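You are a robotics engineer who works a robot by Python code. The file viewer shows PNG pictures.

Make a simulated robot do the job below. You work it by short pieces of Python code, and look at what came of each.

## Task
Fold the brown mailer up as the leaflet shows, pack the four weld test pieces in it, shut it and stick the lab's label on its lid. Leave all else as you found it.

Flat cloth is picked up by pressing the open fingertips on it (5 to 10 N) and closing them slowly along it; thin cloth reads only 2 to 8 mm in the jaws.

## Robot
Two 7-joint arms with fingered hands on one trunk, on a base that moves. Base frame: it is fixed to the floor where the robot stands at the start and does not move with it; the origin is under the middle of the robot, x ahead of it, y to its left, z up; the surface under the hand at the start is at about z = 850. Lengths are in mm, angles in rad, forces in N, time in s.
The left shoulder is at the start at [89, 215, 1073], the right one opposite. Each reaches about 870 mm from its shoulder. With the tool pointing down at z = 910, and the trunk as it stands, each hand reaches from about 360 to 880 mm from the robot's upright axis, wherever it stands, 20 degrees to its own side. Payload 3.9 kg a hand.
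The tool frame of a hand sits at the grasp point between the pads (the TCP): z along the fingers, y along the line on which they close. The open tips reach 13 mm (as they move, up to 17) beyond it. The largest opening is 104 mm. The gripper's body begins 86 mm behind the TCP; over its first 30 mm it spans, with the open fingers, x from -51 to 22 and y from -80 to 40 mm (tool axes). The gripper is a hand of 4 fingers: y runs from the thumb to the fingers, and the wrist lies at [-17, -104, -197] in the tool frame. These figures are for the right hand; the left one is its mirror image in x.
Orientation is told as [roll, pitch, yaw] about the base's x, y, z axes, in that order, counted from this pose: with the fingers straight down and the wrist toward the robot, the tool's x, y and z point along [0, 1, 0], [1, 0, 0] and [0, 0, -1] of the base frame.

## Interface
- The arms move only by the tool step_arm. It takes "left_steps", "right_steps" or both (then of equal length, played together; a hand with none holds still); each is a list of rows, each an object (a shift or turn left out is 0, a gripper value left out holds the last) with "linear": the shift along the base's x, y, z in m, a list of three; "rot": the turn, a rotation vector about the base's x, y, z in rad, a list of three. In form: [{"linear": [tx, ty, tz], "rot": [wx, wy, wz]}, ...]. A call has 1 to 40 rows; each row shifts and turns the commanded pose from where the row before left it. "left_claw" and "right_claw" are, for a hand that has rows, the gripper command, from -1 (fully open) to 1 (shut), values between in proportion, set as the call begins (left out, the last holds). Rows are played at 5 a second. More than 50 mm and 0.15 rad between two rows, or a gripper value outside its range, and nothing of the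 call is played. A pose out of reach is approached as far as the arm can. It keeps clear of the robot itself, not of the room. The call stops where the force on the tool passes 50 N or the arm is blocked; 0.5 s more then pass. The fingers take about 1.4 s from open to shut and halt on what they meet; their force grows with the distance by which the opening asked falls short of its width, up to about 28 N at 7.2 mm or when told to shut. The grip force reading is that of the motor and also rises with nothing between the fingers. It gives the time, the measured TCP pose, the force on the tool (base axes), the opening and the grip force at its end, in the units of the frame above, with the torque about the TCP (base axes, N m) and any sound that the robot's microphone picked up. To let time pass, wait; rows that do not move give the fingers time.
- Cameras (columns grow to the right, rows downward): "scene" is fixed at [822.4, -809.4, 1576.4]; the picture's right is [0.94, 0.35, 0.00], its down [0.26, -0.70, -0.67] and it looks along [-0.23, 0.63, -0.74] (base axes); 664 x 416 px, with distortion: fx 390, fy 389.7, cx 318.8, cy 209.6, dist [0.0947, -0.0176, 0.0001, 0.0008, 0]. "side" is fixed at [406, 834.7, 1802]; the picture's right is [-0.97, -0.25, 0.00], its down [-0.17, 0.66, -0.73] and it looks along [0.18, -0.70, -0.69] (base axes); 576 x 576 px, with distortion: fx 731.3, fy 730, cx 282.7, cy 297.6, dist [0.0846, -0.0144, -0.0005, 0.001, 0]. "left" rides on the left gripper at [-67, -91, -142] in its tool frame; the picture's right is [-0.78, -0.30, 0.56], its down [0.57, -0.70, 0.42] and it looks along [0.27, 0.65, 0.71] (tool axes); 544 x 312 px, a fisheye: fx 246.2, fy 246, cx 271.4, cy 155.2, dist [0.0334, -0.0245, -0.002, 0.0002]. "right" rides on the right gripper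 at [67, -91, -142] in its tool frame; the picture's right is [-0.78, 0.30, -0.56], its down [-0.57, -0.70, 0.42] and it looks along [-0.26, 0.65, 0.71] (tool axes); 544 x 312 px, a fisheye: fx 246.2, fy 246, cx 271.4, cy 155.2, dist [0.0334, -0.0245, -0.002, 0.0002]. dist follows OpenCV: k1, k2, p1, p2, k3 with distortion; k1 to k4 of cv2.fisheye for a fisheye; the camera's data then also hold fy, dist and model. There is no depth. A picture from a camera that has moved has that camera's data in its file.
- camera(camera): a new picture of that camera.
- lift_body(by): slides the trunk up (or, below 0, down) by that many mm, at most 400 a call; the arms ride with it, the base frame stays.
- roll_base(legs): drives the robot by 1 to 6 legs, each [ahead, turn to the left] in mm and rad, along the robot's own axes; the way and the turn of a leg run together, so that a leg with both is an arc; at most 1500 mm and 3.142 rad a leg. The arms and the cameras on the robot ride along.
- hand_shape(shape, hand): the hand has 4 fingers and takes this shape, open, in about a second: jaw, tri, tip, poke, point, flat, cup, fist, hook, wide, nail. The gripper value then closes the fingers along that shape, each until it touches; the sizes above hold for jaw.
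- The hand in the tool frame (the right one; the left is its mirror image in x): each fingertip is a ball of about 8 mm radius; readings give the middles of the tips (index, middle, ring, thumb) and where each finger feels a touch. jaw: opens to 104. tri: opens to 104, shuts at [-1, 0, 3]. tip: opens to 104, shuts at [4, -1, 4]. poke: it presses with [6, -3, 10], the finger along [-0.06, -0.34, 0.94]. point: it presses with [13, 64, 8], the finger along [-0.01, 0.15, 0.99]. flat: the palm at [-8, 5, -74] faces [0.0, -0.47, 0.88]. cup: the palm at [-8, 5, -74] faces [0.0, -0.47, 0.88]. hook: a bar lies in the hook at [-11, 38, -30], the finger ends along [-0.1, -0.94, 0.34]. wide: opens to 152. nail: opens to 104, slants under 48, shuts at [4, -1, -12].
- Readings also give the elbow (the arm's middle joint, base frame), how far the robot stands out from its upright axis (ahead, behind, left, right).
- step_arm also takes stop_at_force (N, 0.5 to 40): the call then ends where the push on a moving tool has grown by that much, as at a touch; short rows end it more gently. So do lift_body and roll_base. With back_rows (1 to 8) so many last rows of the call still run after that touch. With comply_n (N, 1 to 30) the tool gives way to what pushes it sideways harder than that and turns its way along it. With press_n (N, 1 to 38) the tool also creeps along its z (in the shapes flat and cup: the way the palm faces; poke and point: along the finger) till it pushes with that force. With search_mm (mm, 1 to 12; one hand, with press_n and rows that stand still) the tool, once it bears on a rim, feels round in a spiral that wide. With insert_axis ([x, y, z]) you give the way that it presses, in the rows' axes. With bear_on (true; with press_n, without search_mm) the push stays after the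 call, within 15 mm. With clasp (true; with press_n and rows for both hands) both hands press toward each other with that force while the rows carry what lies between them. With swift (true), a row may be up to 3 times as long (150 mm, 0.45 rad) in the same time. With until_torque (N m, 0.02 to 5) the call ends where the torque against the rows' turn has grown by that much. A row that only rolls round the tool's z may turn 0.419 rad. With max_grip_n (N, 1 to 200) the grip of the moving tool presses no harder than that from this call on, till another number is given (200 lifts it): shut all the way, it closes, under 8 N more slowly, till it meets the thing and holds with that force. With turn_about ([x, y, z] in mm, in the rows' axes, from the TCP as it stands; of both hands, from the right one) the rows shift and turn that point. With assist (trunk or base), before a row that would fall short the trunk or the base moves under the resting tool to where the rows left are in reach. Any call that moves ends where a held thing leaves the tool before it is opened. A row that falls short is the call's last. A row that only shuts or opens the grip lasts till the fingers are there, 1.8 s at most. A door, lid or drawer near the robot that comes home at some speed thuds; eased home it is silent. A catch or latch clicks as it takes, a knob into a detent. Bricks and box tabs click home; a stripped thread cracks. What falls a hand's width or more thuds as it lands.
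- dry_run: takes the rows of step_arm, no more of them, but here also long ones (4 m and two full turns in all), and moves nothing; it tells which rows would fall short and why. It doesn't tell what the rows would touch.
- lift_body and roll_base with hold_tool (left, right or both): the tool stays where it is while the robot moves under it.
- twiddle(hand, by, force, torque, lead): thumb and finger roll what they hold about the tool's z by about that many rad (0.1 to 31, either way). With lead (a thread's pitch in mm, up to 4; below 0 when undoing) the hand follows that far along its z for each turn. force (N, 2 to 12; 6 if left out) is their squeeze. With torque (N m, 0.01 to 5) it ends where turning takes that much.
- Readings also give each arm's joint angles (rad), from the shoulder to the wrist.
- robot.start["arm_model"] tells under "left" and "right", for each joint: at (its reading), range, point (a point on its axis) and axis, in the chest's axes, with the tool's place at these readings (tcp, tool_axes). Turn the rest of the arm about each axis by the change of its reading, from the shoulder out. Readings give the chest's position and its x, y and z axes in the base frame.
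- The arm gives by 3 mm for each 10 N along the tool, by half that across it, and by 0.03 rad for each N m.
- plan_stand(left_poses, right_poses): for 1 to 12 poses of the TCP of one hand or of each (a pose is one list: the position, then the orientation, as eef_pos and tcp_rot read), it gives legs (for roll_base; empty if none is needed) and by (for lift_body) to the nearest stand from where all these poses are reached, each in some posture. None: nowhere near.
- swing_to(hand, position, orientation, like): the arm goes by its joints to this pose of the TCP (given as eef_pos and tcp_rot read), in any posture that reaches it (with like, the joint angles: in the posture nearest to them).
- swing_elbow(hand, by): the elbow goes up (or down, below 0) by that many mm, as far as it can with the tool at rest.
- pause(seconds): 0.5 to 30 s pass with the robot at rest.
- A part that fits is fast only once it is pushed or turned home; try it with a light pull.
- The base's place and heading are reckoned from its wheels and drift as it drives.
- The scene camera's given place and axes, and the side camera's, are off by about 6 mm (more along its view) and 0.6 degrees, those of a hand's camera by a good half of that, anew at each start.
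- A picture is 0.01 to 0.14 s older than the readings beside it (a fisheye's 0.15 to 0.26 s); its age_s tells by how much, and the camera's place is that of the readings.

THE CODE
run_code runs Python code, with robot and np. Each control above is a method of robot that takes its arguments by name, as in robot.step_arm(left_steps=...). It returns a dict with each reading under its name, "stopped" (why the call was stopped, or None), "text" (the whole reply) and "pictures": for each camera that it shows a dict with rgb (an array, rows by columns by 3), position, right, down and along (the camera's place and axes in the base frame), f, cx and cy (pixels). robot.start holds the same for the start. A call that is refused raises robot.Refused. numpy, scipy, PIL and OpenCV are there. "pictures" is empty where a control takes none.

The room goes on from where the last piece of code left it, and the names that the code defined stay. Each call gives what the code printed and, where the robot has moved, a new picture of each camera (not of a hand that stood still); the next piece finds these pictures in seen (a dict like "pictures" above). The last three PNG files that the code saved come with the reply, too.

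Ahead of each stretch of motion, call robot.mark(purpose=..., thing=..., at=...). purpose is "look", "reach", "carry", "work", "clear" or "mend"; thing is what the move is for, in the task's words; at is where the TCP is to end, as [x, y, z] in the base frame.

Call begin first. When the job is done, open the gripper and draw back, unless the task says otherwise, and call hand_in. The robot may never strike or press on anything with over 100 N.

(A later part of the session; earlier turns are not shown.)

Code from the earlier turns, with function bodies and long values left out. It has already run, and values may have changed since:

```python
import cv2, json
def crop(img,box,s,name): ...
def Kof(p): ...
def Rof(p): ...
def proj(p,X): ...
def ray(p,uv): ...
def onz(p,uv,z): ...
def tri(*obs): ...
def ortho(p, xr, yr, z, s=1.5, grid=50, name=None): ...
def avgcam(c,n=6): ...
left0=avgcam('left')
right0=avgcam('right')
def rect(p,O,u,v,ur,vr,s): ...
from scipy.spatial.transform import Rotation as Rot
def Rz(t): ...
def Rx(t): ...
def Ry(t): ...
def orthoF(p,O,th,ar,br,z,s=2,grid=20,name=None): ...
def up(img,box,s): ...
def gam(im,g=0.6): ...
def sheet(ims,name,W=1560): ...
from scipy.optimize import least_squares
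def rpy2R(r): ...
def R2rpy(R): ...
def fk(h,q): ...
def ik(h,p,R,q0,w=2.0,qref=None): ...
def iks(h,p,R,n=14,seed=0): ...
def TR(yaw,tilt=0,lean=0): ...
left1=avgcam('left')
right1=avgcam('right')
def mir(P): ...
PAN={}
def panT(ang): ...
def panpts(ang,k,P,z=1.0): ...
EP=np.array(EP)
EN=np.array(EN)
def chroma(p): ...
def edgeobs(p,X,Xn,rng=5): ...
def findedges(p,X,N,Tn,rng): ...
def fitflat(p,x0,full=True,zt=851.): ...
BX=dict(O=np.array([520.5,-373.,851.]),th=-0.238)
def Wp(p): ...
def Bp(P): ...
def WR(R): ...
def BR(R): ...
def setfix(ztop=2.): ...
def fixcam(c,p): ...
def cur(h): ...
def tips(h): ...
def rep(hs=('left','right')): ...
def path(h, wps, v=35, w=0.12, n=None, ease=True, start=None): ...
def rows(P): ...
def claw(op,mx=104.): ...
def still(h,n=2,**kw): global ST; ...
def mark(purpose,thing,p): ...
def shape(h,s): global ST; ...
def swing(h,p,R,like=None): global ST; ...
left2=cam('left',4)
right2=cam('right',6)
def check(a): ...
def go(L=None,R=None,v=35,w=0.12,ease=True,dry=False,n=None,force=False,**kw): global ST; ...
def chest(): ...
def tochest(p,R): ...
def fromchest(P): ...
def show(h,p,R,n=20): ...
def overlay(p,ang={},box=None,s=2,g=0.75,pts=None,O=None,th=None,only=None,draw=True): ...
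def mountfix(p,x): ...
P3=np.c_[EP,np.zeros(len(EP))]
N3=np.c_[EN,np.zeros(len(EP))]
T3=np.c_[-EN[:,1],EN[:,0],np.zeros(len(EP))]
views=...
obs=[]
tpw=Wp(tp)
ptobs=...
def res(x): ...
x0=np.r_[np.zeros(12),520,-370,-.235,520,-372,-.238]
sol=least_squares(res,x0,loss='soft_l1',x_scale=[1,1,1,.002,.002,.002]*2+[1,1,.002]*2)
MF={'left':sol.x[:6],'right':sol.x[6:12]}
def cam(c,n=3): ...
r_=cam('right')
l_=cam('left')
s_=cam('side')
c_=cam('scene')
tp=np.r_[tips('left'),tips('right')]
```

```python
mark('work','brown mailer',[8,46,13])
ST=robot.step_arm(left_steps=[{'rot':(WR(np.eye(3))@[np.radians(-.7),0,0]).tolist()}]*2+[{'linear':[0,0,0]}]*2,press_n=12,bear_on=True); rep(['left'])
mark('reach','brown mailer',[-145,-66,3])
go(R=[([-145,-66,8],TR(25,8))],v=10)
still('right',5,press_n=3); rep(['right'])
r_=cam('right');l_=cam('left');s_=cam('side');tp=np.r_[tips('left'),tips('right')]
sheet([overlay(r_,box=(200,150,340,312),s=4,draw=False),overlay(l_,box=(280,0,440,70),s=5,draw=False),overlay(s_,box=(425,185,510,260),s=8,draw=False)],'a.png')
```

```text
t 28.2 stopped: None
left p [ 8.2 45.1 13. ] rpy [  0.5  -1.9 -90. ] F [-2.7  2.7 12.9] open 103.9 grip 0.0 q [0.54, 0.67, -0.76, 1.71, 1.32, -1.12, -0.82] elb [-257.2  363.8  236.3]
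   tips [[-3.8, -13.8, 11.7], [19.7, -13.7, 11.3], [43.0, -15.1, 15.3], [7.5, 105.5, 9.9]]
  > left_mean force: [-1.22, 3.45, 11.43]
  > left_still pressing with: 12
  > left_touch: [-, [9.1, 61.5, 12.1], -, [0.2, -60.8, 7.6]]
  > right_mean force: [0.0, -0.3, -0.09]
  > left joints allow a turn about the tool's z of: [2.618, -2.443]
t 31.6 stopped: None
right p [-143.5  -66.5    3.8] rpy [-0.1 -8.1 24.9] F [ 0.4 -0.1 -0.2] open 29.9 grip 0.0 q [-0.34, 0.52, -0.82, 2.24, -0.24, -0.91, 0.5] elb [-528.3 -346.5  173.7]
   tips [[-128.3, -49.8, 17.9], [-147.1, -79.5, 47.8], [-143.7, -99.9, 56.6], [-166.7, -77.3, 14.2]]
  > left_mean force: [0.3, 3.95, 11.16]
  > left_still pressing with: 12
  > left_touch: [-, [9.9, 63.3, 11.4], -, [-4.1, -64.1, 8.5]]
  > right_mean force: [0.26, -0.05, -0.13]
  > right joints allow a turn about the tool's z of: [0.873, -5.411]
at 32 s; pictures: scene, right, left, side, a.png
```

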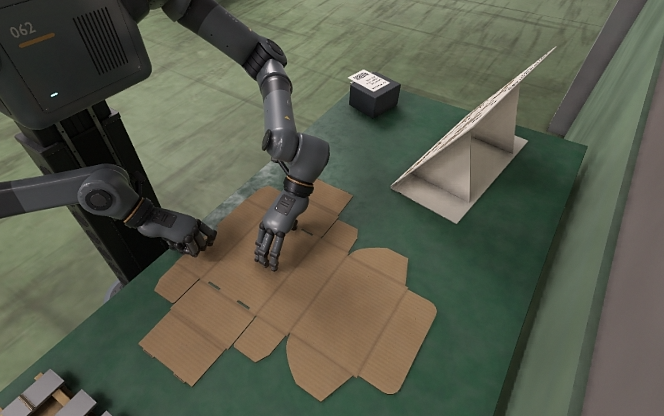

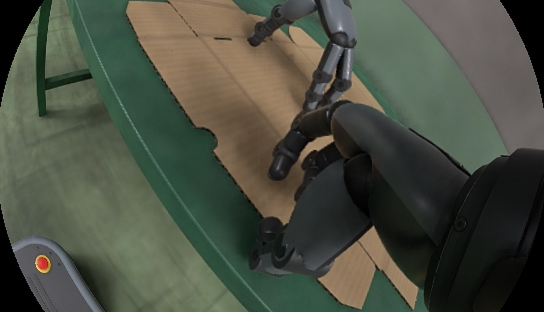

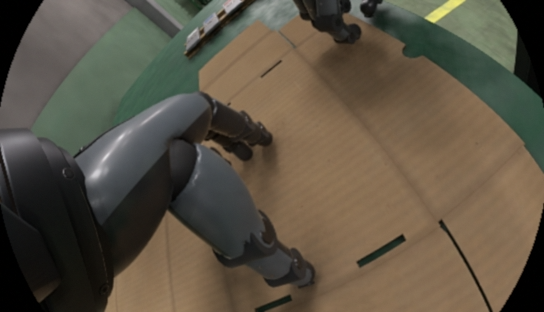

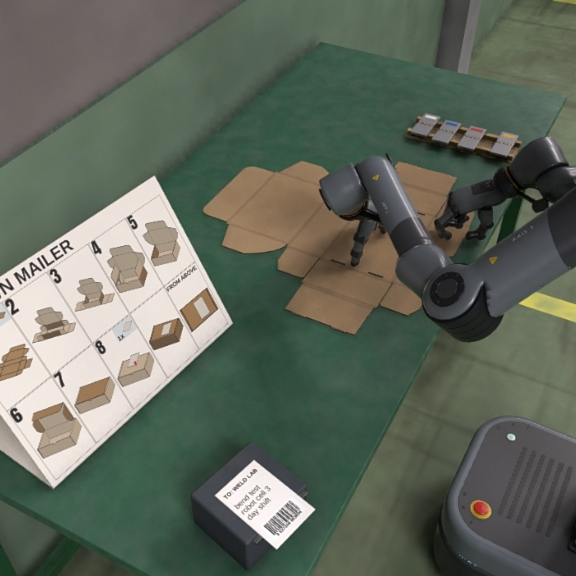

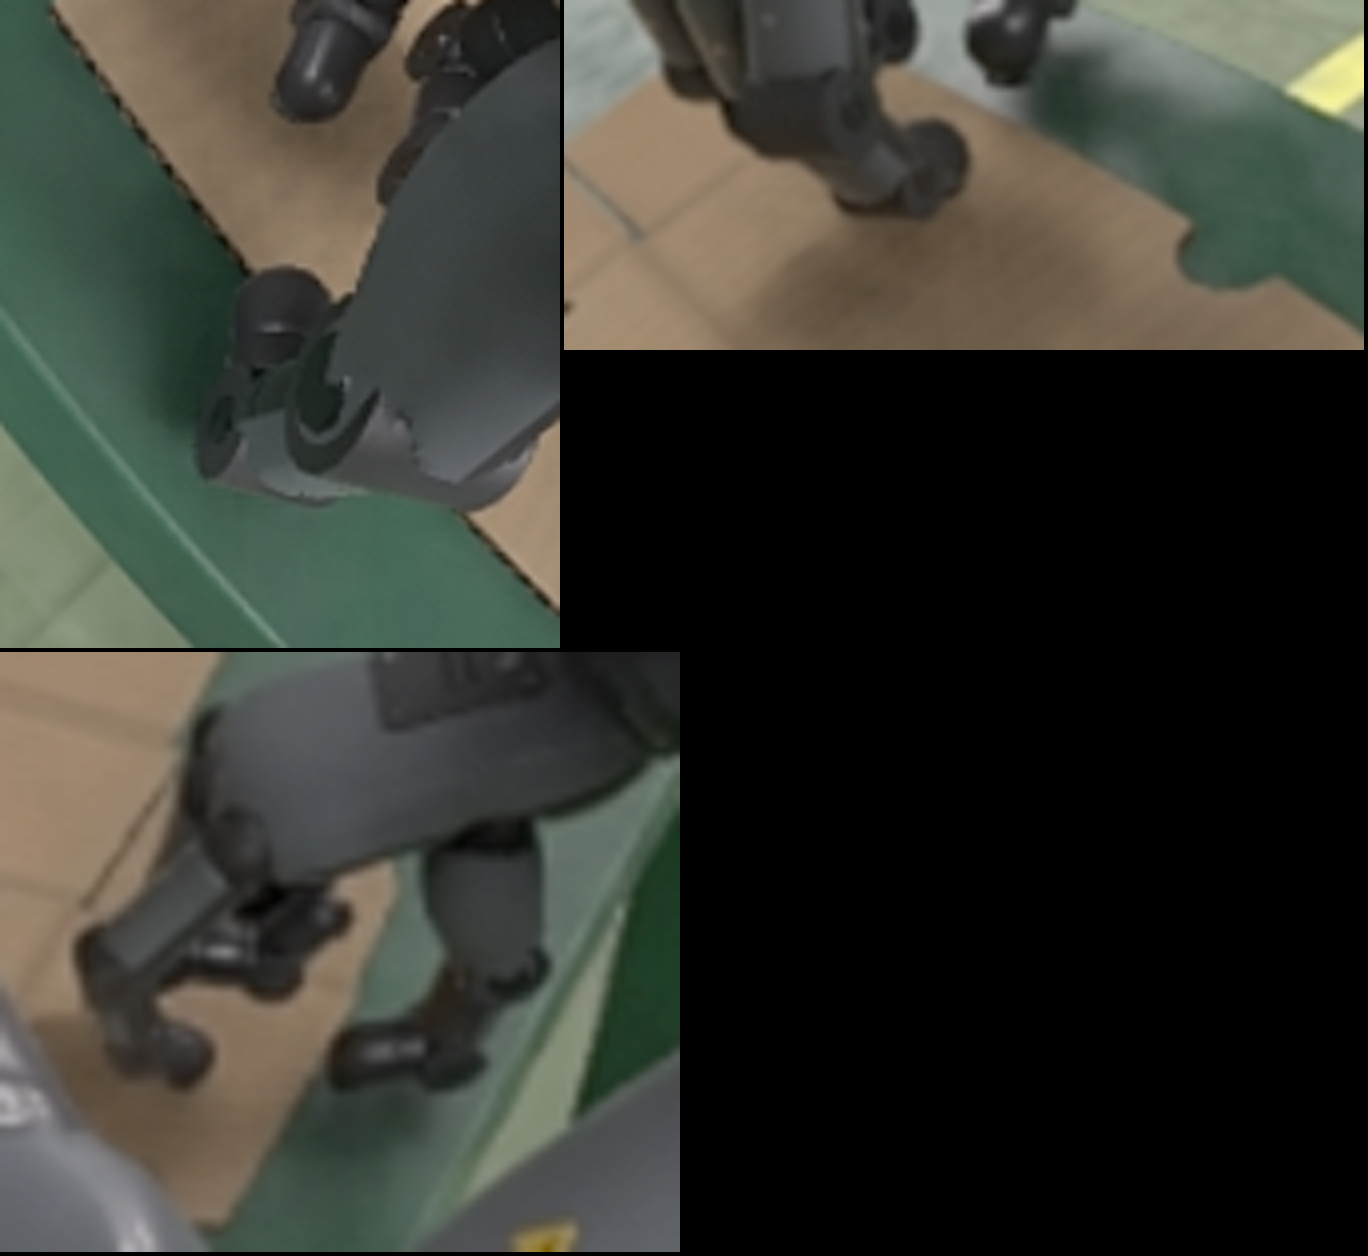

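```python
still('right',9,press_n=3); rep(['right']); print(ST['right_fingertips'])
l_=cam('left');s_=cam('side')
sheet([overlay(l_,box=(300,0,420,60),s=7,draw=False),overlay(s_,box=(425,195,510,260),s=8,draw=False)],'a.png')
```

```text
t 36.4 stopped: None
right p [-142.8  -66.7   -2.2] rpy [-0.1 -8.1 24.9] F [0.1 0.5 4.1] open 30.2 grip 0.0 q [-0.33, 0.52, -0.82, 2.22, -0.24, -0.9, 0.5] elb [-531.1 -344.8  173.1]
   tips [[-127.6, -50.0, 11.9], [-146.3, -79.7, 41.8], [-143.0, -100.2, 50.6], [-166.3, -76.3, 8.1]]
  > left_mean force: [0.1, 2.72, 11.53]
  > left_still pressing with: 12
  > left_touch: [-, [8.8, 63.7, 12.2], -, [-3.4, -63.6, 9.2]]
  > right_mean force: [-0.11, -0.18, 1.86]
  > right_touch: [-, -, -, [4.0, -26.3, -4.6]]
  > right joints allow a turn about the tool's z of: [0.873, -5.411]
[[8.7, 22.6, -11.1], [-10.4, -2.4, -44.8], [-30.4, -6.7, -54.2], [1.2, -23.7, -13.8]]
at 37 s; pictures: scene, right, side, a.png
```

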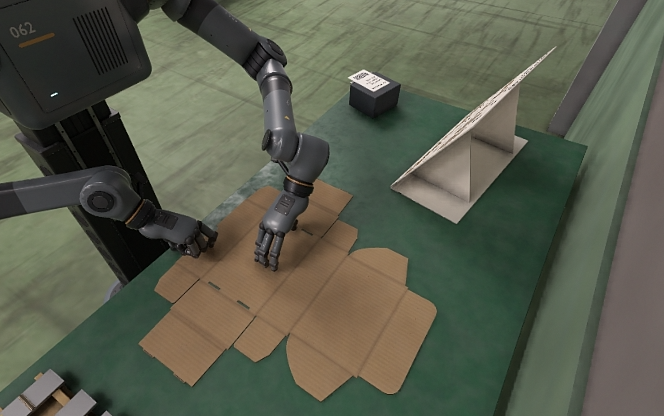

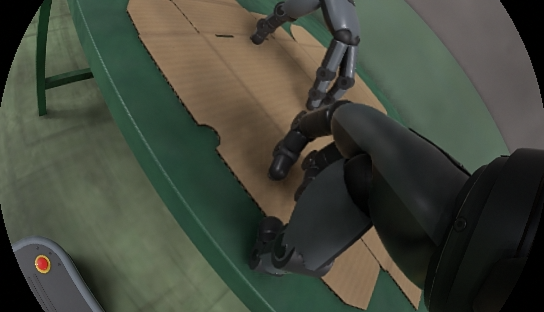

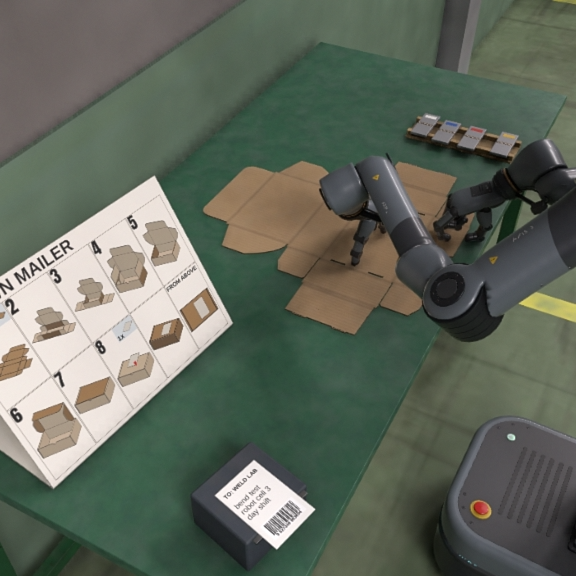

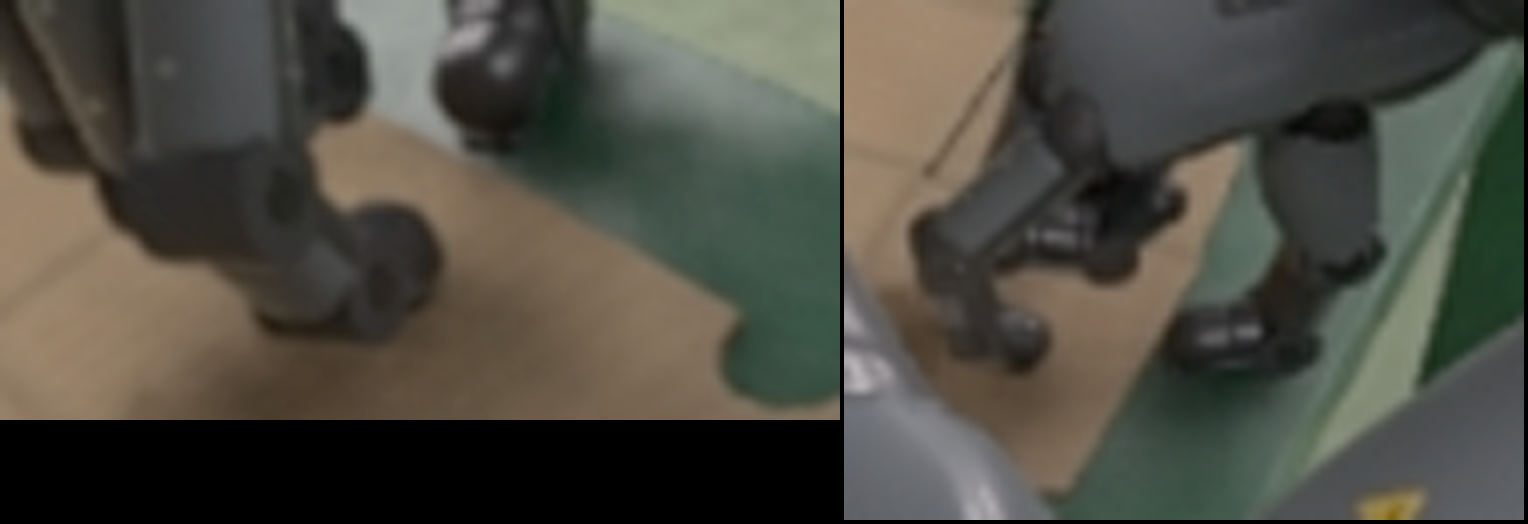

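```python
def step(h,ds,rs=None,**kw):
    global ST
    Z=Rz(BX['th']); rs=rs or [[0,0,0]]*len(ds)
    ST=robot.step_arm(**{h+'_steps':[{'linear':(Z@np.array(d,float)/1000).tolist(),'rot':(Z@np.radians(r)).tolist()} for d,r in zip(ds,rs)]},**kw)
mark('work','brown mailer',[-130,-66,-2])
step('right',[[2.5,0,0]]*5,press_n=3); rep(['right']); print(ST['right_fingertips'])
l_=cam('left');r_=cam('right')
sheet([overlay(l_,box=(300,0,420,60),s=7,draw=False),overlay(r_,box=(160,100,340,312),s=3)],'a.png')
```

```text
t 38.5 stopped: None
right p [-133.7  -68.    -0.1] rpy [-0.2 -7.8 25. ] F [-4. -1.  1.] open 31.3 grip 0.0 q [-0.3, 0.52, -0.82, 2.21, -0.22, -0.92, 0.49] elb [-523.7 -342.6  166.1]
   tips [[-118.5, -51.3, 13.9], [-137.1, -80.8, 44.0], [-133.7, -101.3, 52.8], [-158.7, -79.9, 9.6]]
  > left_still pressing with: 12
  > left_touch: [-, [8.7, 62.2, 11.5], -, -]
  > right_touch: [-, -, -, [-3.0, -22.0, -4.4]]
  > right joints allow a turn about the tool's z of: [0.873, -5.411]
[[8.7, 22.6, -11.1], [-10.4, -2.4, -44.8], [-30.4, -6.7, -54.2], [-0.3, -26.1, -13.4]]
at 39 s; pictures: scene, right, side, a.png
```

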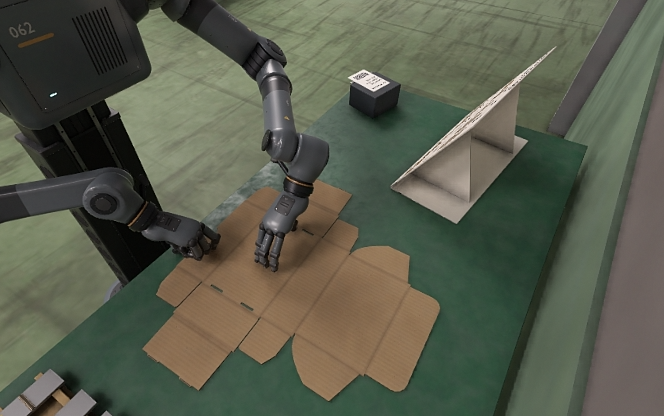

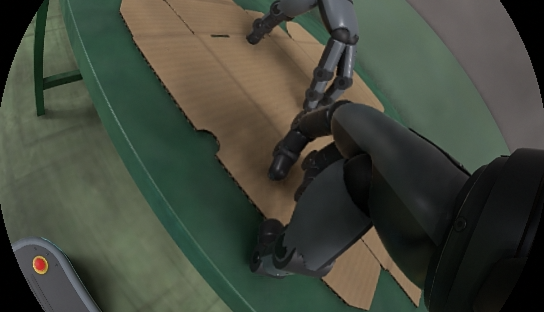

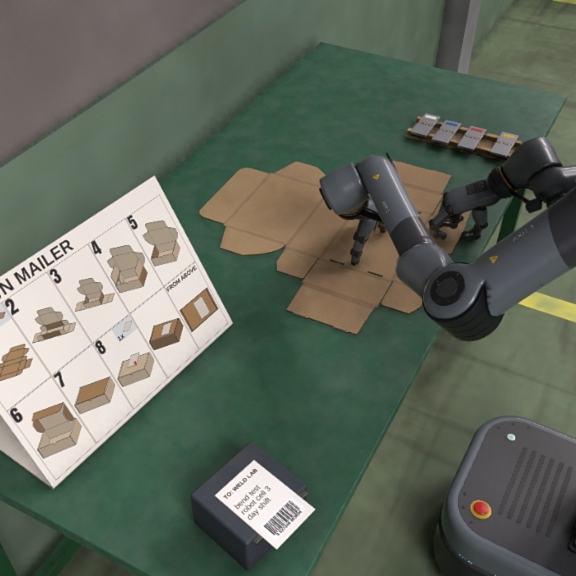

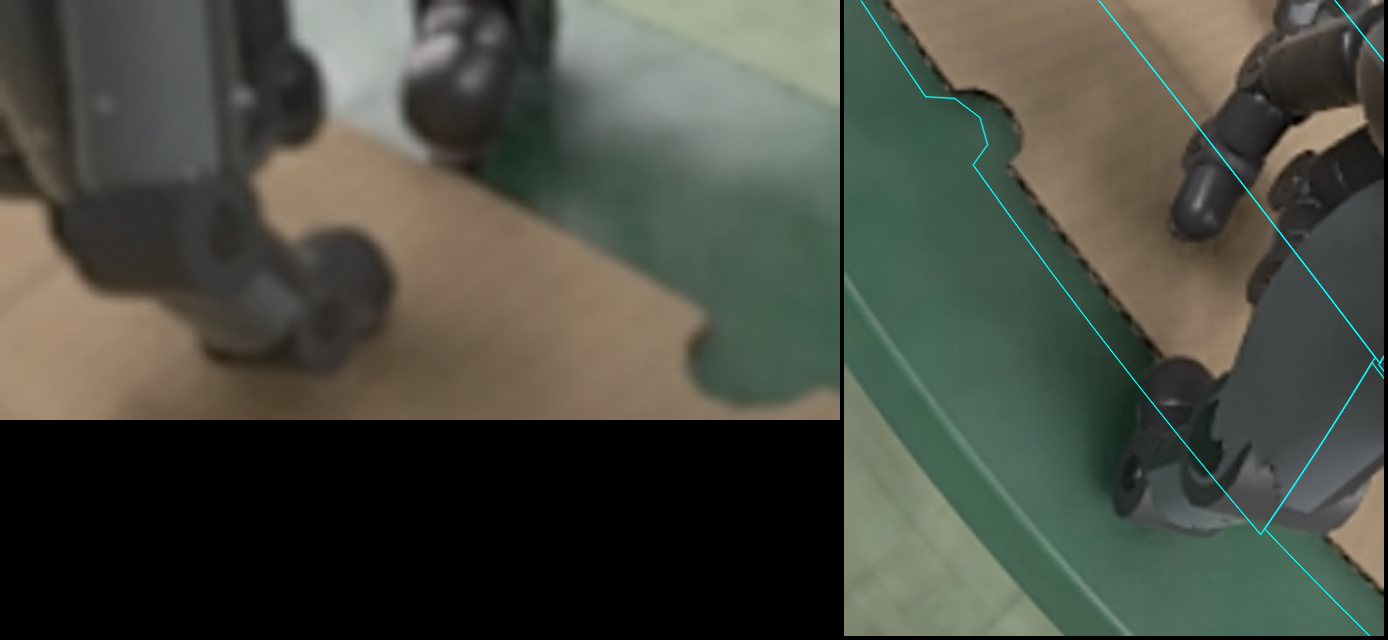

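```python
rr=robot.camera(camera='right'); print(rr['text'][:300])
for c in('scene','side','right','left'):
    p=cam(c); x,n,sd,_=fitflat(p,(527,-365,-.27),False,851.5); print(c,np.round(x[:3],4).tolist(),n,round(sd,2))
```

```text
taken
scene [527.5479, -370.6873, -0.2052] 332 0.18
side [527.8773, -371.471, -0.2054] 280 0.16
right [530.9731, -365.6936, -0.206] 167 0.37
left [527.3851, -370.7231, -0.2038] 87 0.12
at 42 s; pictures: none, as the robot has not moved
```

```python
BX.update(O=np.array([527.5,-370.8,849.8]),th=-0.205)
def pause(s=0.5):
    global ST
    ST=robot.pause(seconds=s)
pause(); rep(); print(ST['right_fingertips'])
l_=cam('left');r_=cam('right')
sheet([overlay(l_,box=(300,0,420,60),s=7,pts=tips('right')),overlay(r_,box=(160,100,340,312),s=3,pts=tips('right'))],'a.png')
```

```text
t 45.0 stopped: None
left p [ 5.5 45.5 13.3] rpy [  0.5  -1.4 -91.6] F [ 2.2 -0.3 10.9] open 93.7 grip 0.0 q [0.55, 0.67, -0.77, 1.71, 1.31, -1.12, -0.8] elb [-251.3  371.5  238.7]
   tips [[-8.1, -13.0, 11.5], [15.3, -14.8, 11.1], [38.7, -15.6, 15.1], [6.2, 102.2, 10.7]]
right p [-137.8  -63.2   -0.4] rpy [-0.3 -7.8 23.1] F [-4.7 -2.1  0.3] open 29.5 grip 0.0 q [-0.3, 0.52, -0.81, 2.21, -0.22, -0.91, 0.49] elb [-539.7 -324.6  166.8]
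   tips [[-122.0, -46.9, 13.6], [-141.6, -75.8, 43.7], [-138.9, -96.3, 52.6], [-161.3, -71.7, 9.2]]
  > left_mean force: [2.41, -0.26, 11.34]
  > left_still pressing with: 12
  > left_touch: [-, [9.0, 63.0, 12.3], -, [-4.4, -63.0, 9.2]]
  > right_mean force: [-3.81, -0.49, 0.28]
  > right_touch: [-, -, -, [-2.7, -18.1, -4.5]]
[[8.7, 22.6, -11.1], [-10.4, -2.4, -44.8], [-30.4, -6.7, -54.2], [1.3, -23.4, -12.9]]
at 46 s; pictures: scene, side, a.png
```

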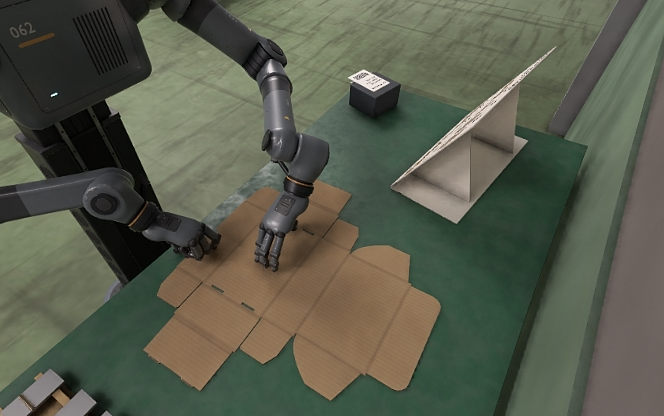

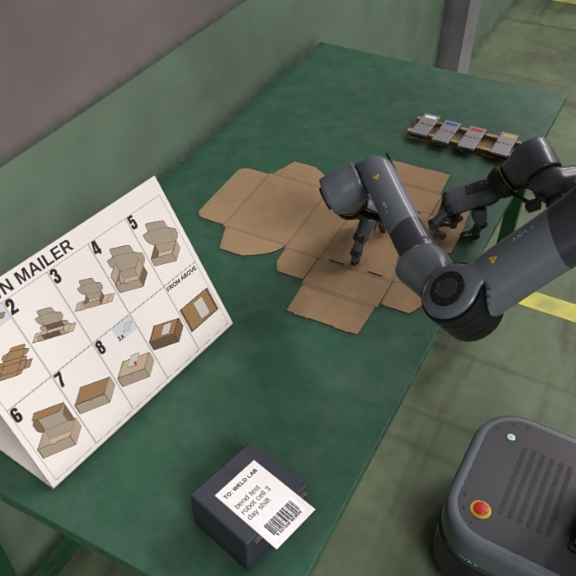

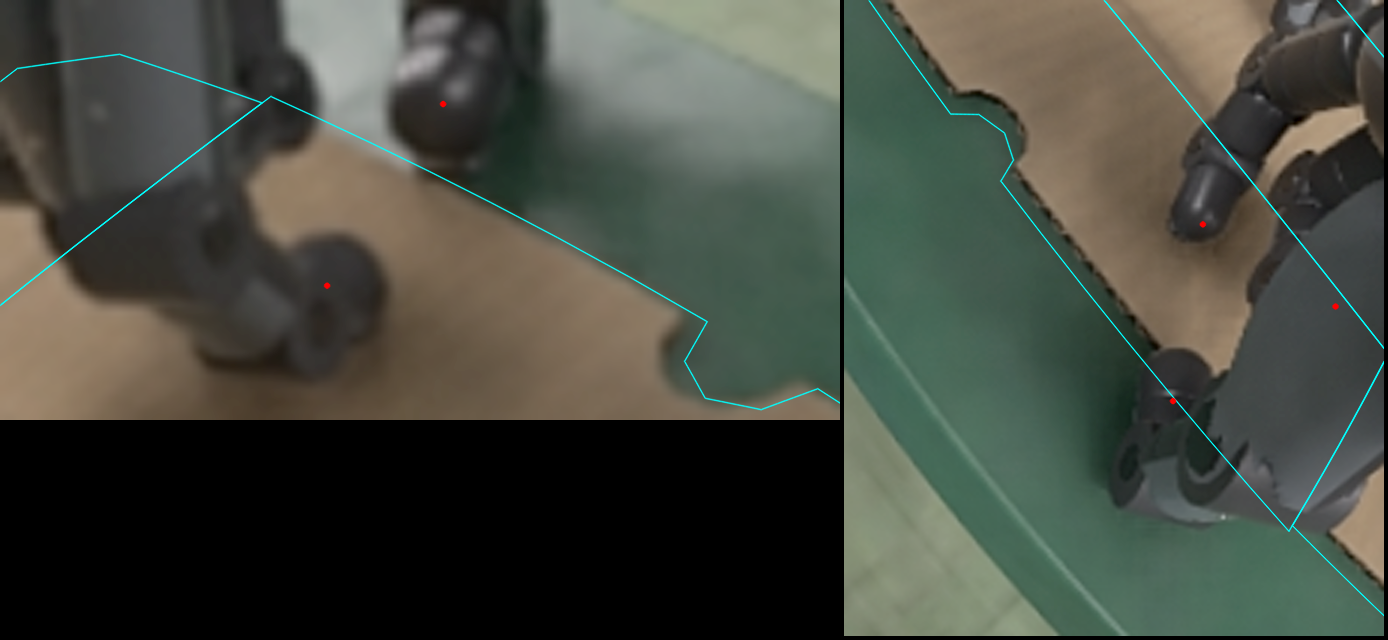

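```python
mark('work','brown mailer',[-129,-63,33])
th=np.radians([0,1.5,3.5,6,9,13,17,21,25]); r0=77.5
A=-r0*np.cos(th)+np.linspace(0,1.5,len(th)); Z=r0*np.sin(th)
step('right',np.c_[np.diff(A),0*np.diff(A),np.diff(Z)].tolist()+[[0,0,0]]*2); rep(); print(ST['right_fingertips'])
l_=cam('left');r_=cam('right');s_=cam('side')
sheet([overlay(l_,{'F':25},box=(300,0,544,160),s=3,pts=tips('right')),overlay(r_,{'F':25},box=(100,0,340,312),s=2,pts=tips('right')),overlay(s_,{'F':25},box=(400,185,510,320),s=4)],'a.png')
```

```text
t 47.9 stopped: None
left p [ 5.4 45.7 13.4] rpy [  0.5  -1.5 -91.7] F [ 0.8  1.  12.7] open 93.2 grip 0.1 q [0.55, 0.67, -0.77, 1.71, 1.32, -1.12, -0.8] elb [-250.2  370.9  238. ]
   tips [[-8.3, -12.8, 11.8], [15.1, -14.6, 11.4], [38.5, -15.5, 15.3], [6.3, 102.4, 10.7]]
right p [-127.2  -62.3   33.4] rpy [-0.3 -8.2 23.1] F [-0.1 -0.1 -0.4] open 29.5 grip 0.1 q [-0.25, 0.52, -0.8, 2.28, -0.16, -1.02, 0.47] elb [-517.3 -327.5  166.2]
   tips [[-111.5, -46.1, 47.6], [-131.2, -75.1, 77.5], [-128.6, -95.6, 86.2], [-151.1, -72.7, 42.8]]
  > left_mean force: [1.6, 0.09, 12.22]
  > left_still pressing with: 12
  > left_touch: [-, [8.7, 63.5, 11.7], -, [-3.9, -62.6, 9.3]]
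  > right_mean force: [-0.31, -0.31, 0.23]
  > right joints allow a turn about the tool's z of: [1.047, -5.411]
[[8.7, 22.6, -11.1], [-10.4, -2.4, -44.8], [-30.4, -6.7, -54.2], [-0.2, -24.5, -13.0]]
at 49 s; pictures: scene, right, side, a.png
```

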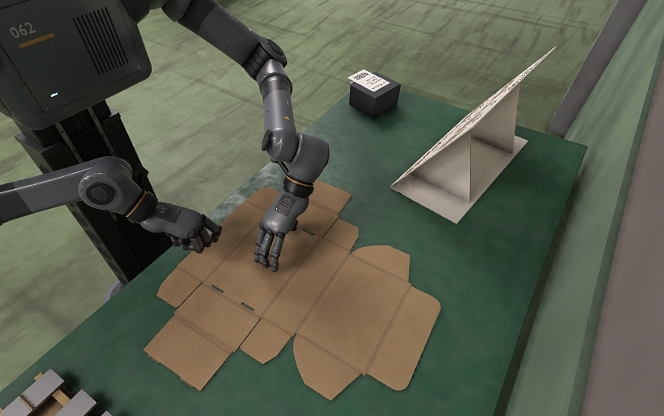

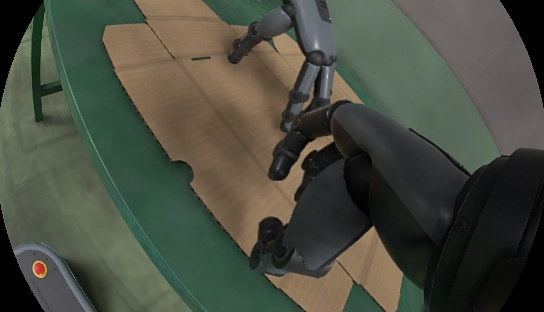

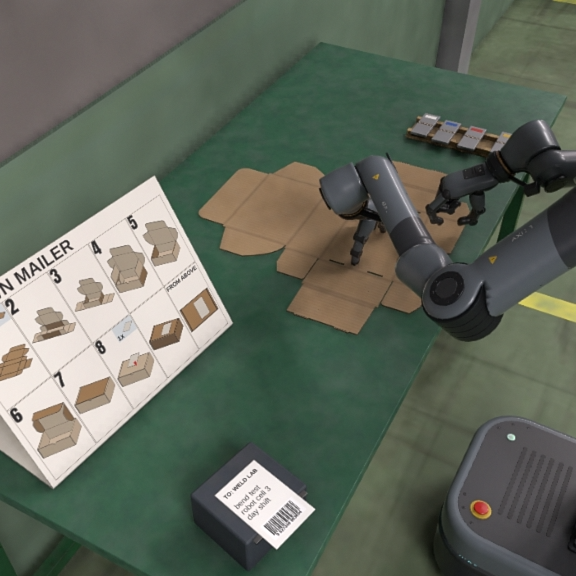

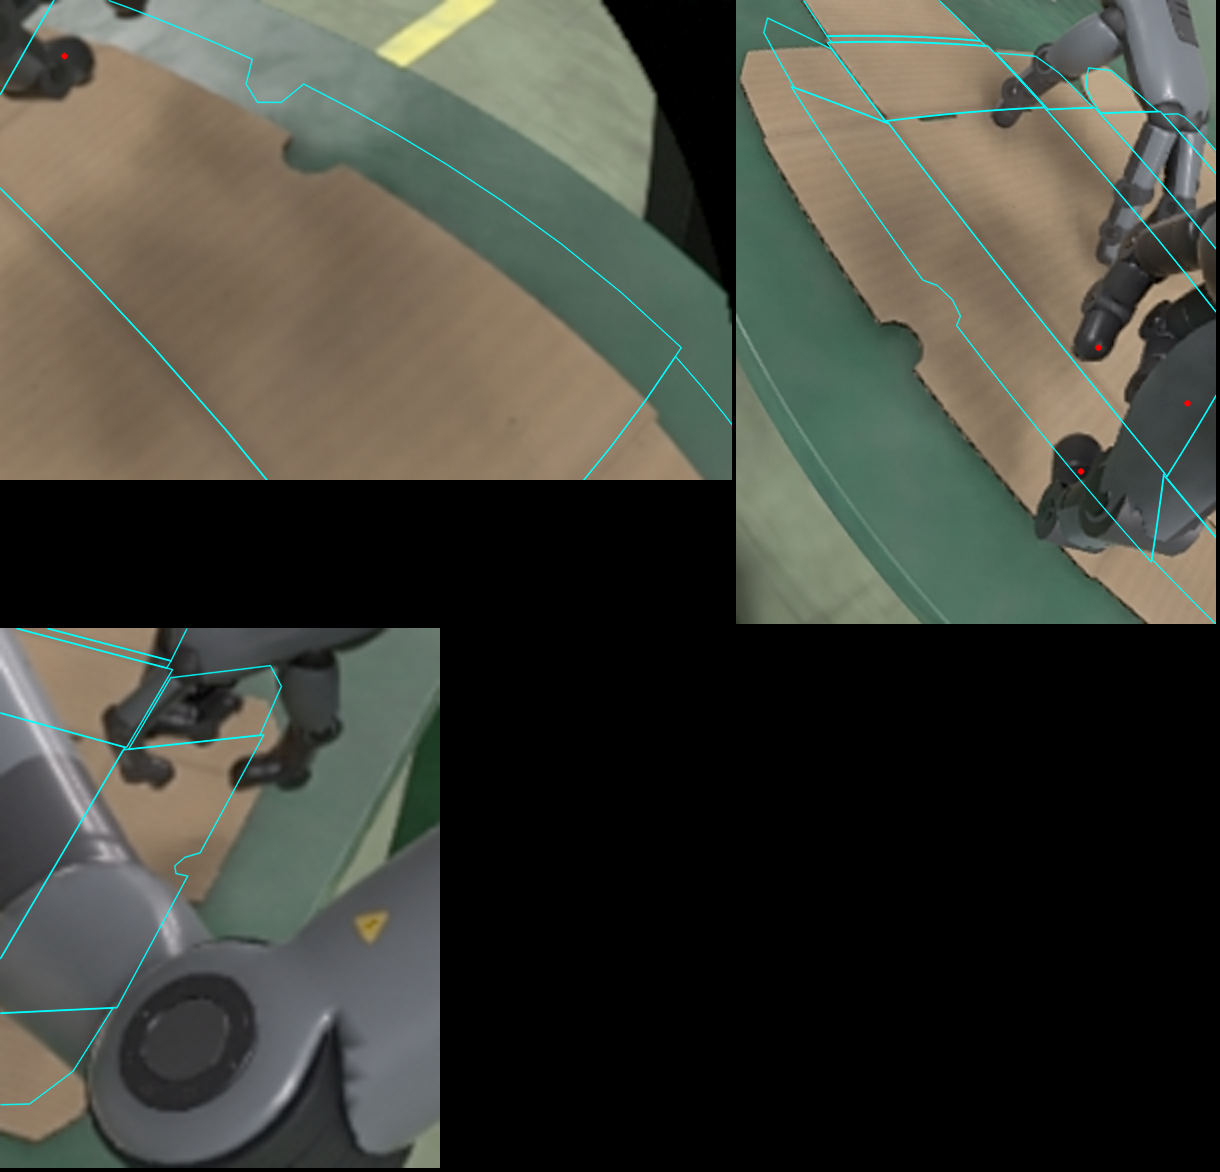

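```python
mark('mend','brown mailer',[-140,-18,14])
still('left',3,press_n=20,bear_on=True); rep(['left'])
go(R=[([-145,-20,24],TR(20,18))],v=20,right_claw=claw(58)); still('right',1); rep(['right']); print(ST['right_fingertips'])
l_=cam('left');r_=cam('right');s_=cam('side',6)
sheet([overlay(l_,box=(330,0,480,70),s=5,draw=False),overlay(r_,box=(200,150,340,312),s=4,draw=False),overlay(s_,box=(425,195,510,275),s=9,draw=False)],'a.png')
```

```text
t 49.6 stopped: None
left p [ 5.4 45.3 13.3] rpy [  0.6  -1.4 -91.6] F [-0.8  2.8 19.7] open 92.2 grip 0.1 q [0.55, 0.67, -0.77, 1.71, 1.31, -1.12, -0.81] elb [-253.1  373.6  237.8]
   tips [[-8.2, -13.2, 11.6], [15.2, -14.9, 11.2], [38.6, -15.8, 15.2], [6.1, 102.1, 10.7]]
  > left_mean force: [0.91, 2.17, 17.78]
  > left_still pressing with: 20
  > left_touch: [-, [8.8, 63.0, 12.5], -, [-4.7, -63.6, 8.8]]
  > right_mean force: [-0.17, 0.03, -0.24]
  > left joints allow a turn about the tool's z of: [2.618, -2.094]
t 51.5 stopped: None
right p [-145.3  -20.3   25.1] rpy [ -0.2 -18.   20.6] F [ 0.1 -0.2  0.2] open 58.3 grip 0.1 q [-0.42, 0.39, -0.88, 2.18, -0.55, -0.75, 0.6] elb [-574.  -286.   165.5]
   tips [[-119.5, -0.0, 41.1], [-156.8, -35.6, 67.0], [-156.4, -56.7, 74.7], [-181.2, -33.4, 18.7]]
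  > left_mean force: [0.17, 2.11, 19.74]
  > left_still pressing with: 20
  > left_touch: [-, [8.6, 62.3, 11.8], -, [-4.1, -63.5, 9.0]]
  > right_mean force: [-0.44, 0.17, -0.46]
  > right joints allow a turn about the tool's z of: [0.524, -5.76]
[[9.9, 34.7, -5.6], [-10.4, -2.4, -44.8], [-30.4, -6.7, -54.2], [0.4, -38.3, -5.7]]
at 52 s; pictures: scene, right, side, a.png
```

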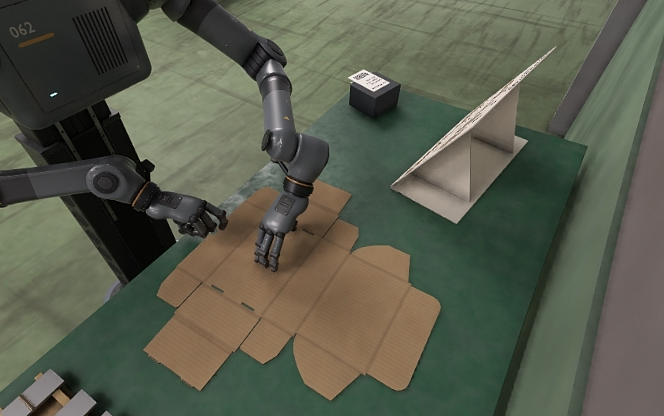

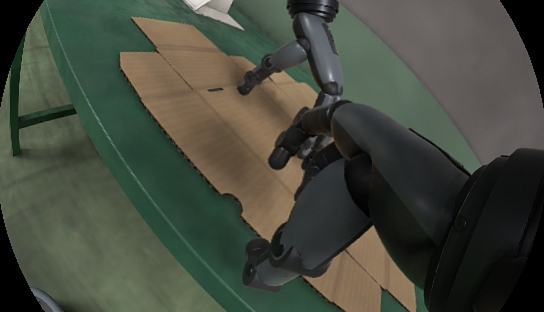

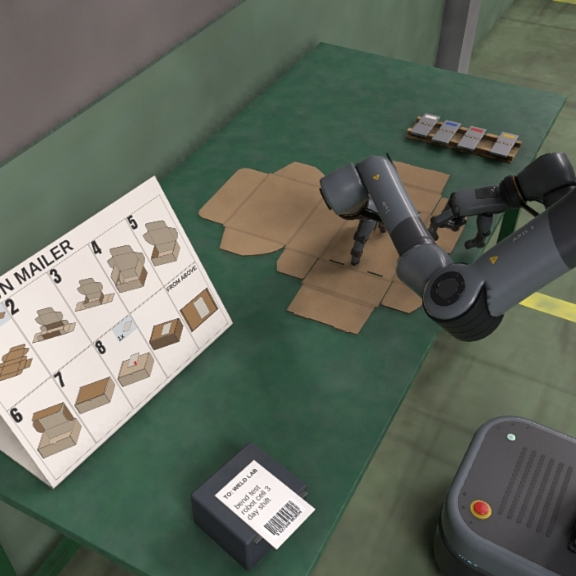

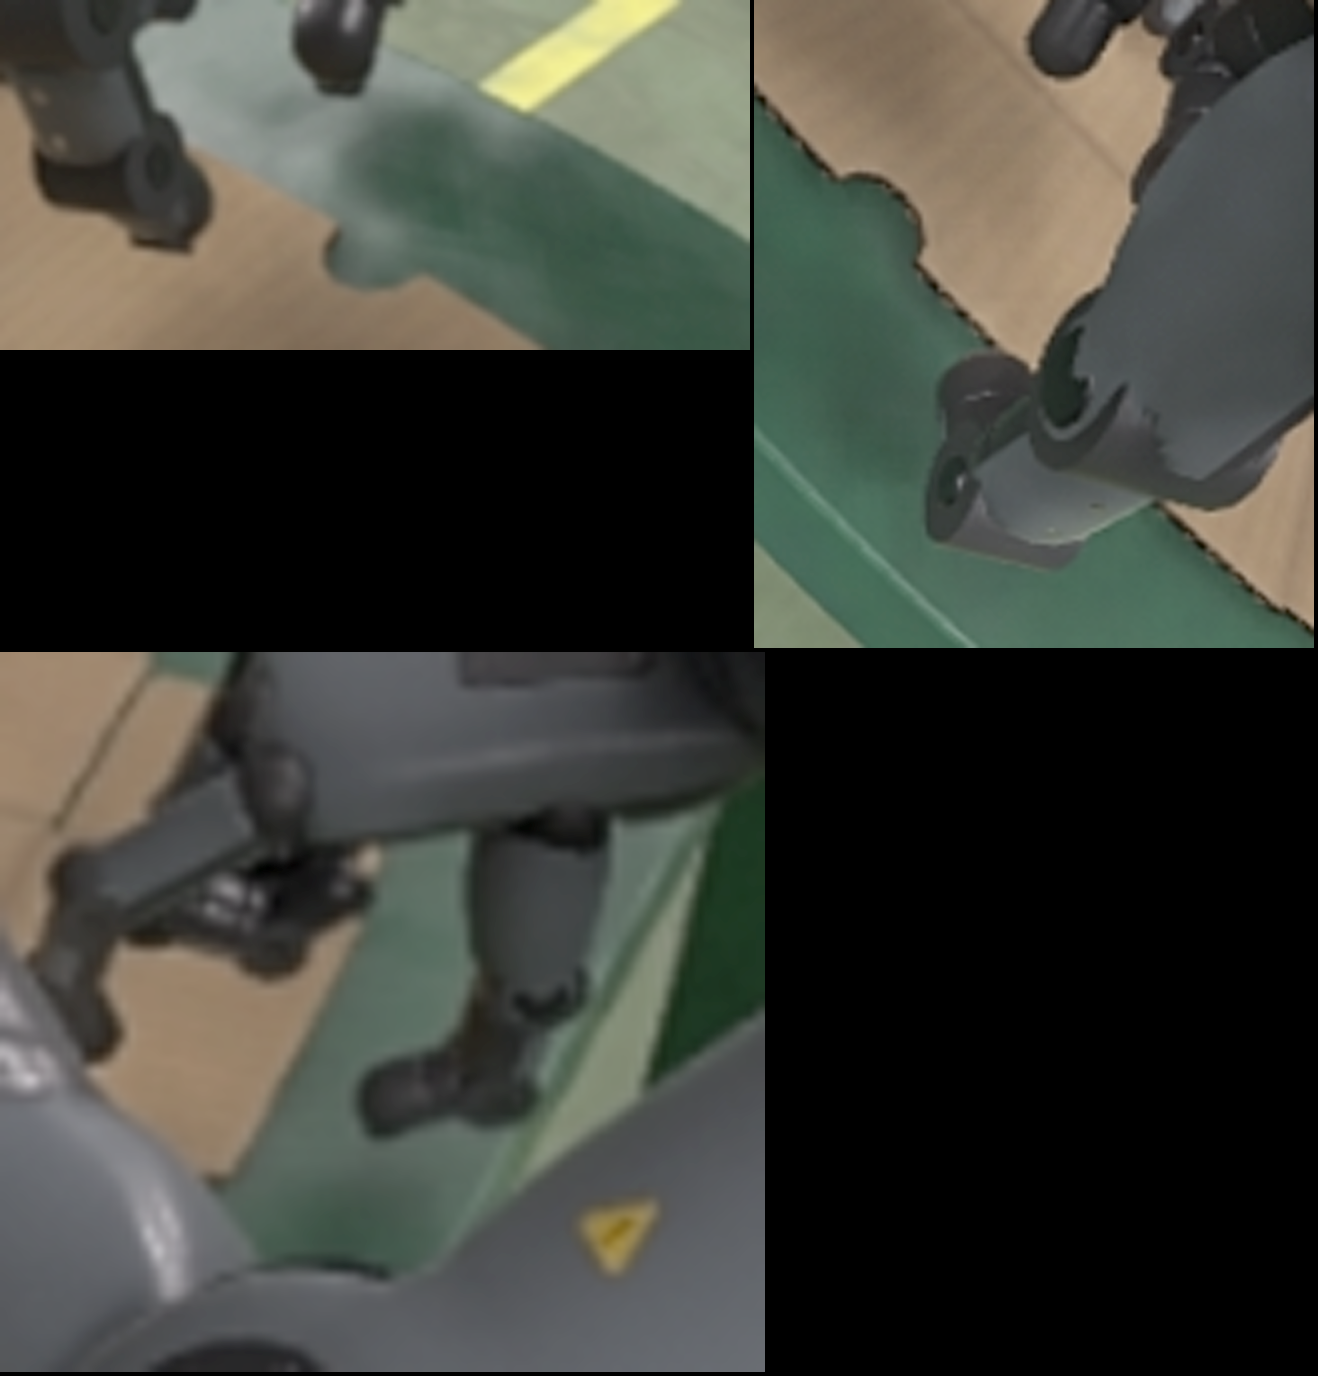

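```python
def tcp_for(tool_pt,target,R): return np.array(target,float)-R@np.array(tool_pt,float)
thumb=np.array(ST['right_fingertips'][3]); Rr=TR(20,12)
mark('mend','brown mailer',tcp_for(thumb,[-159,-33,10],Rr))
go(R=[(tcp_for(thumb,[-167,-33,14],Rr),Rr)],v=10)
step('right',[[0,0,-1]]*9,stop_at_force=2); pause(); rep(['right']); print(ST['right_fingertips'])
l_=cam('left')
sheet([overlay(l_,box=(330,0,480,70),s=6,draw=False)],'a.png')
```

```text
t 56.6 stopped: None
right p [-130.2  -20.9   12.1] rpy [  0.1 -12.   19.8] F [-0.5  0.3  1.8] open 58.3 grip 0.0 q [-0.32, 0.36, -0.87, 2.14, -0.41, -0.9, 0.55] elb [-542.  -281.2  153.6]
   tips [[-102.7, -0.5, 24.8], [-137.6, -34.8, 55.4], [-136.6, -55.7, 63.7], [-166.3, -33.6, 9.9]]
  > left_mean force: [-0.1, 2.79, 19.58]
  > left_still pressing with: 20
  > left_touch: [-, [8.9, 63.4, 12.2], -, [-4.0, -63.9, 9.2]]
  > right_mean force: [-0.2, 0.03, 0.76]
  > right_touch: [-, -, -, [4.8, -35.9, 4.1]]
[[9.9, 34.7, -5.6], [-10.4, -2.4, -44.8], [-30.4, -6.7, -54.2], [0.3, -37.9, -5.8]]
at 57 s; pictures: scene, right, side, a.png
```

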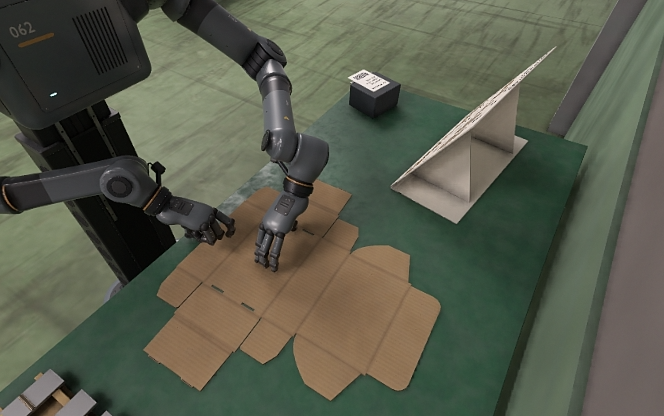

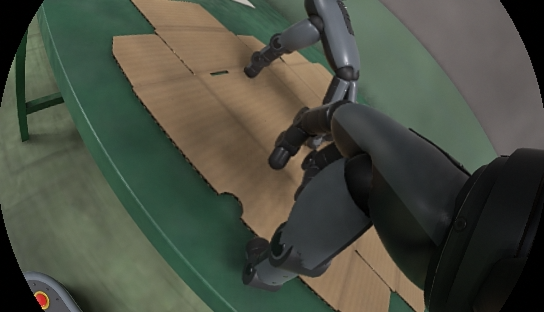

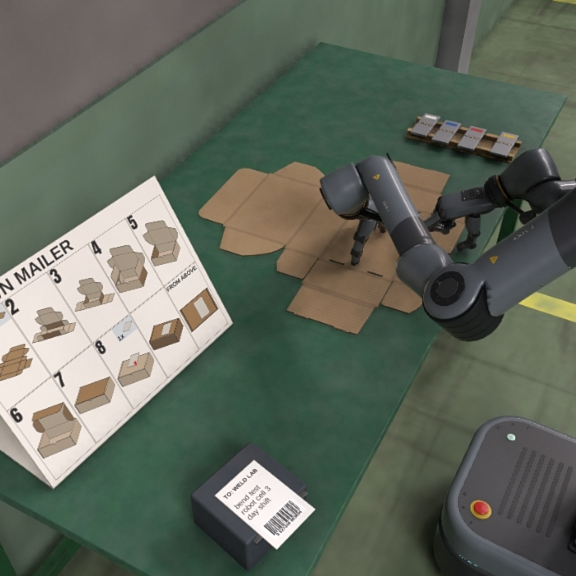

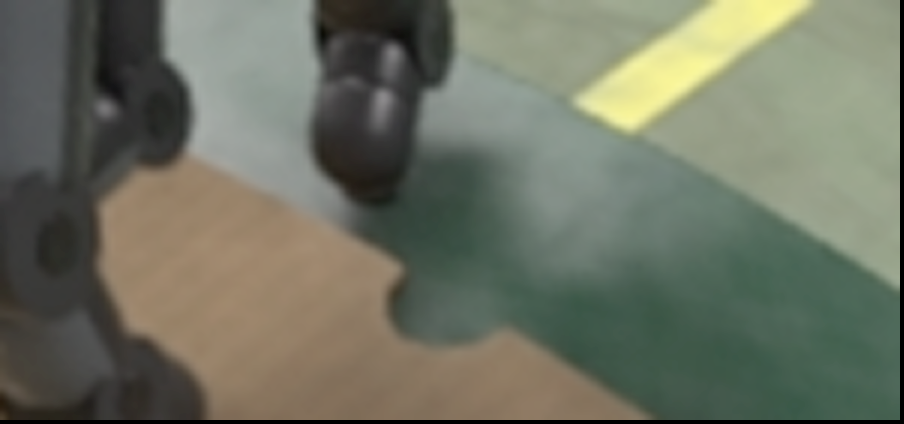

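```python
step('right',[[1.5,0,-.4]]+[[1.5,0,0]]*2+[[1,0,0]]*8,stop_at_force=6); rep(['right']); pause(); rep(); print(ST['right_fingertips'])
l_=cam('left')
sheet([overlay(l_,box=(330,0,480,70),s=6,draw=False)],'a.png')
print(np.round(fitflat(cam('scene'),(527,-370,-.205),False,851.5)[0][:3],4).tolist())
```

```text
t 61.4 stopped: stopped in row 10 (right hand): the force on the tool changed by as much as was asked; the commanded pose now lies on the row's line, as far along as the tool got
right p [-122.4  -21.7   12.5] rpy [  0.2 -11.7  19.7] F [-3.2 -0.2  2.5] open 58.3 grip 0.1 q [-0.29, 0.35, -0.86, 2.13, -0.39, -0.91, 0.55] elb [-532.2 -279.6  152.7]
   tips [[-94.8, -1.3, 25.1], [-129.6, -35.5, 55.8], [-128.6, -56.4, 64.1], [-158.7, -34.5, 9.9]]
  > left_still pressing with: 20
  > left_touch: [-, [8.0, 64.2, 12.4], -, [-5.2, -64.8, 9.5]]
  > right_touch: [-, -, -, [0.9, -35.8, 4.1]]
  > right joints allow a turn about the tool's z of: [0.698, -5.585]
  > stopped in row 10 (right hand): the force on the tool changed by as much as was asked; the commanded pose now lies on the row's line, as far along as the tool got
t 61.9 stopped: None
left p [ 6.1 45.2 14.6] rpy [  0.7  -1.6 -91.7] F [ 1.1  3.1 19.3] open 92.4 grip 0.1 q [0.55, 0.67, -0.77, 1.71, 1.32, -1.12, -0.81] elb [-249.5  371.3  237.2]
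   tips [[-7.5, -13.3, 13.0], [15.1, -15.2, 12.3], [39.3, -16.0, 16.7], [6.8, 102.3, 12.2]]
right p [-122.5  -21.3   12.4] rpy [  0.2 -11.8  19.6] F [-3.7  0.7  1.7] open 58.3 grip 0.0 q [-0.29, 0.35, -0.86, 2.13, -0.39, -0.91, 0.55] elb [-532.2 -279.6  152.7]
   tips [[-94.9, -1.0, 25.0], [-129.8, -35.1, 55.7], [-128.9, -56.0, 64.0], [-158.9, -33.7, 11.0]]
  > left_mean force: [1.47, 2.65, 19.28]
  > left_still pressing with: 20
  > left_touch: [-, [8.1, 63.1, 12.2], -, [-5.4, -64.1, 10.1]]
  > right_mean force: [-2.8, 1.86, 2.49]
  > right_touch: [-, -, -, [1.1, -35.6, 3.2]]
[[9.9, 34.7, -5.6], [-10.4, -2.4, -44.8], [-30.4, -6.7, -54.2], [0.5, -37.9, -6.5]]
[528.5354, -370.693, -0.1984]
at 63 s; pictures: scene, right, side, a.png
```

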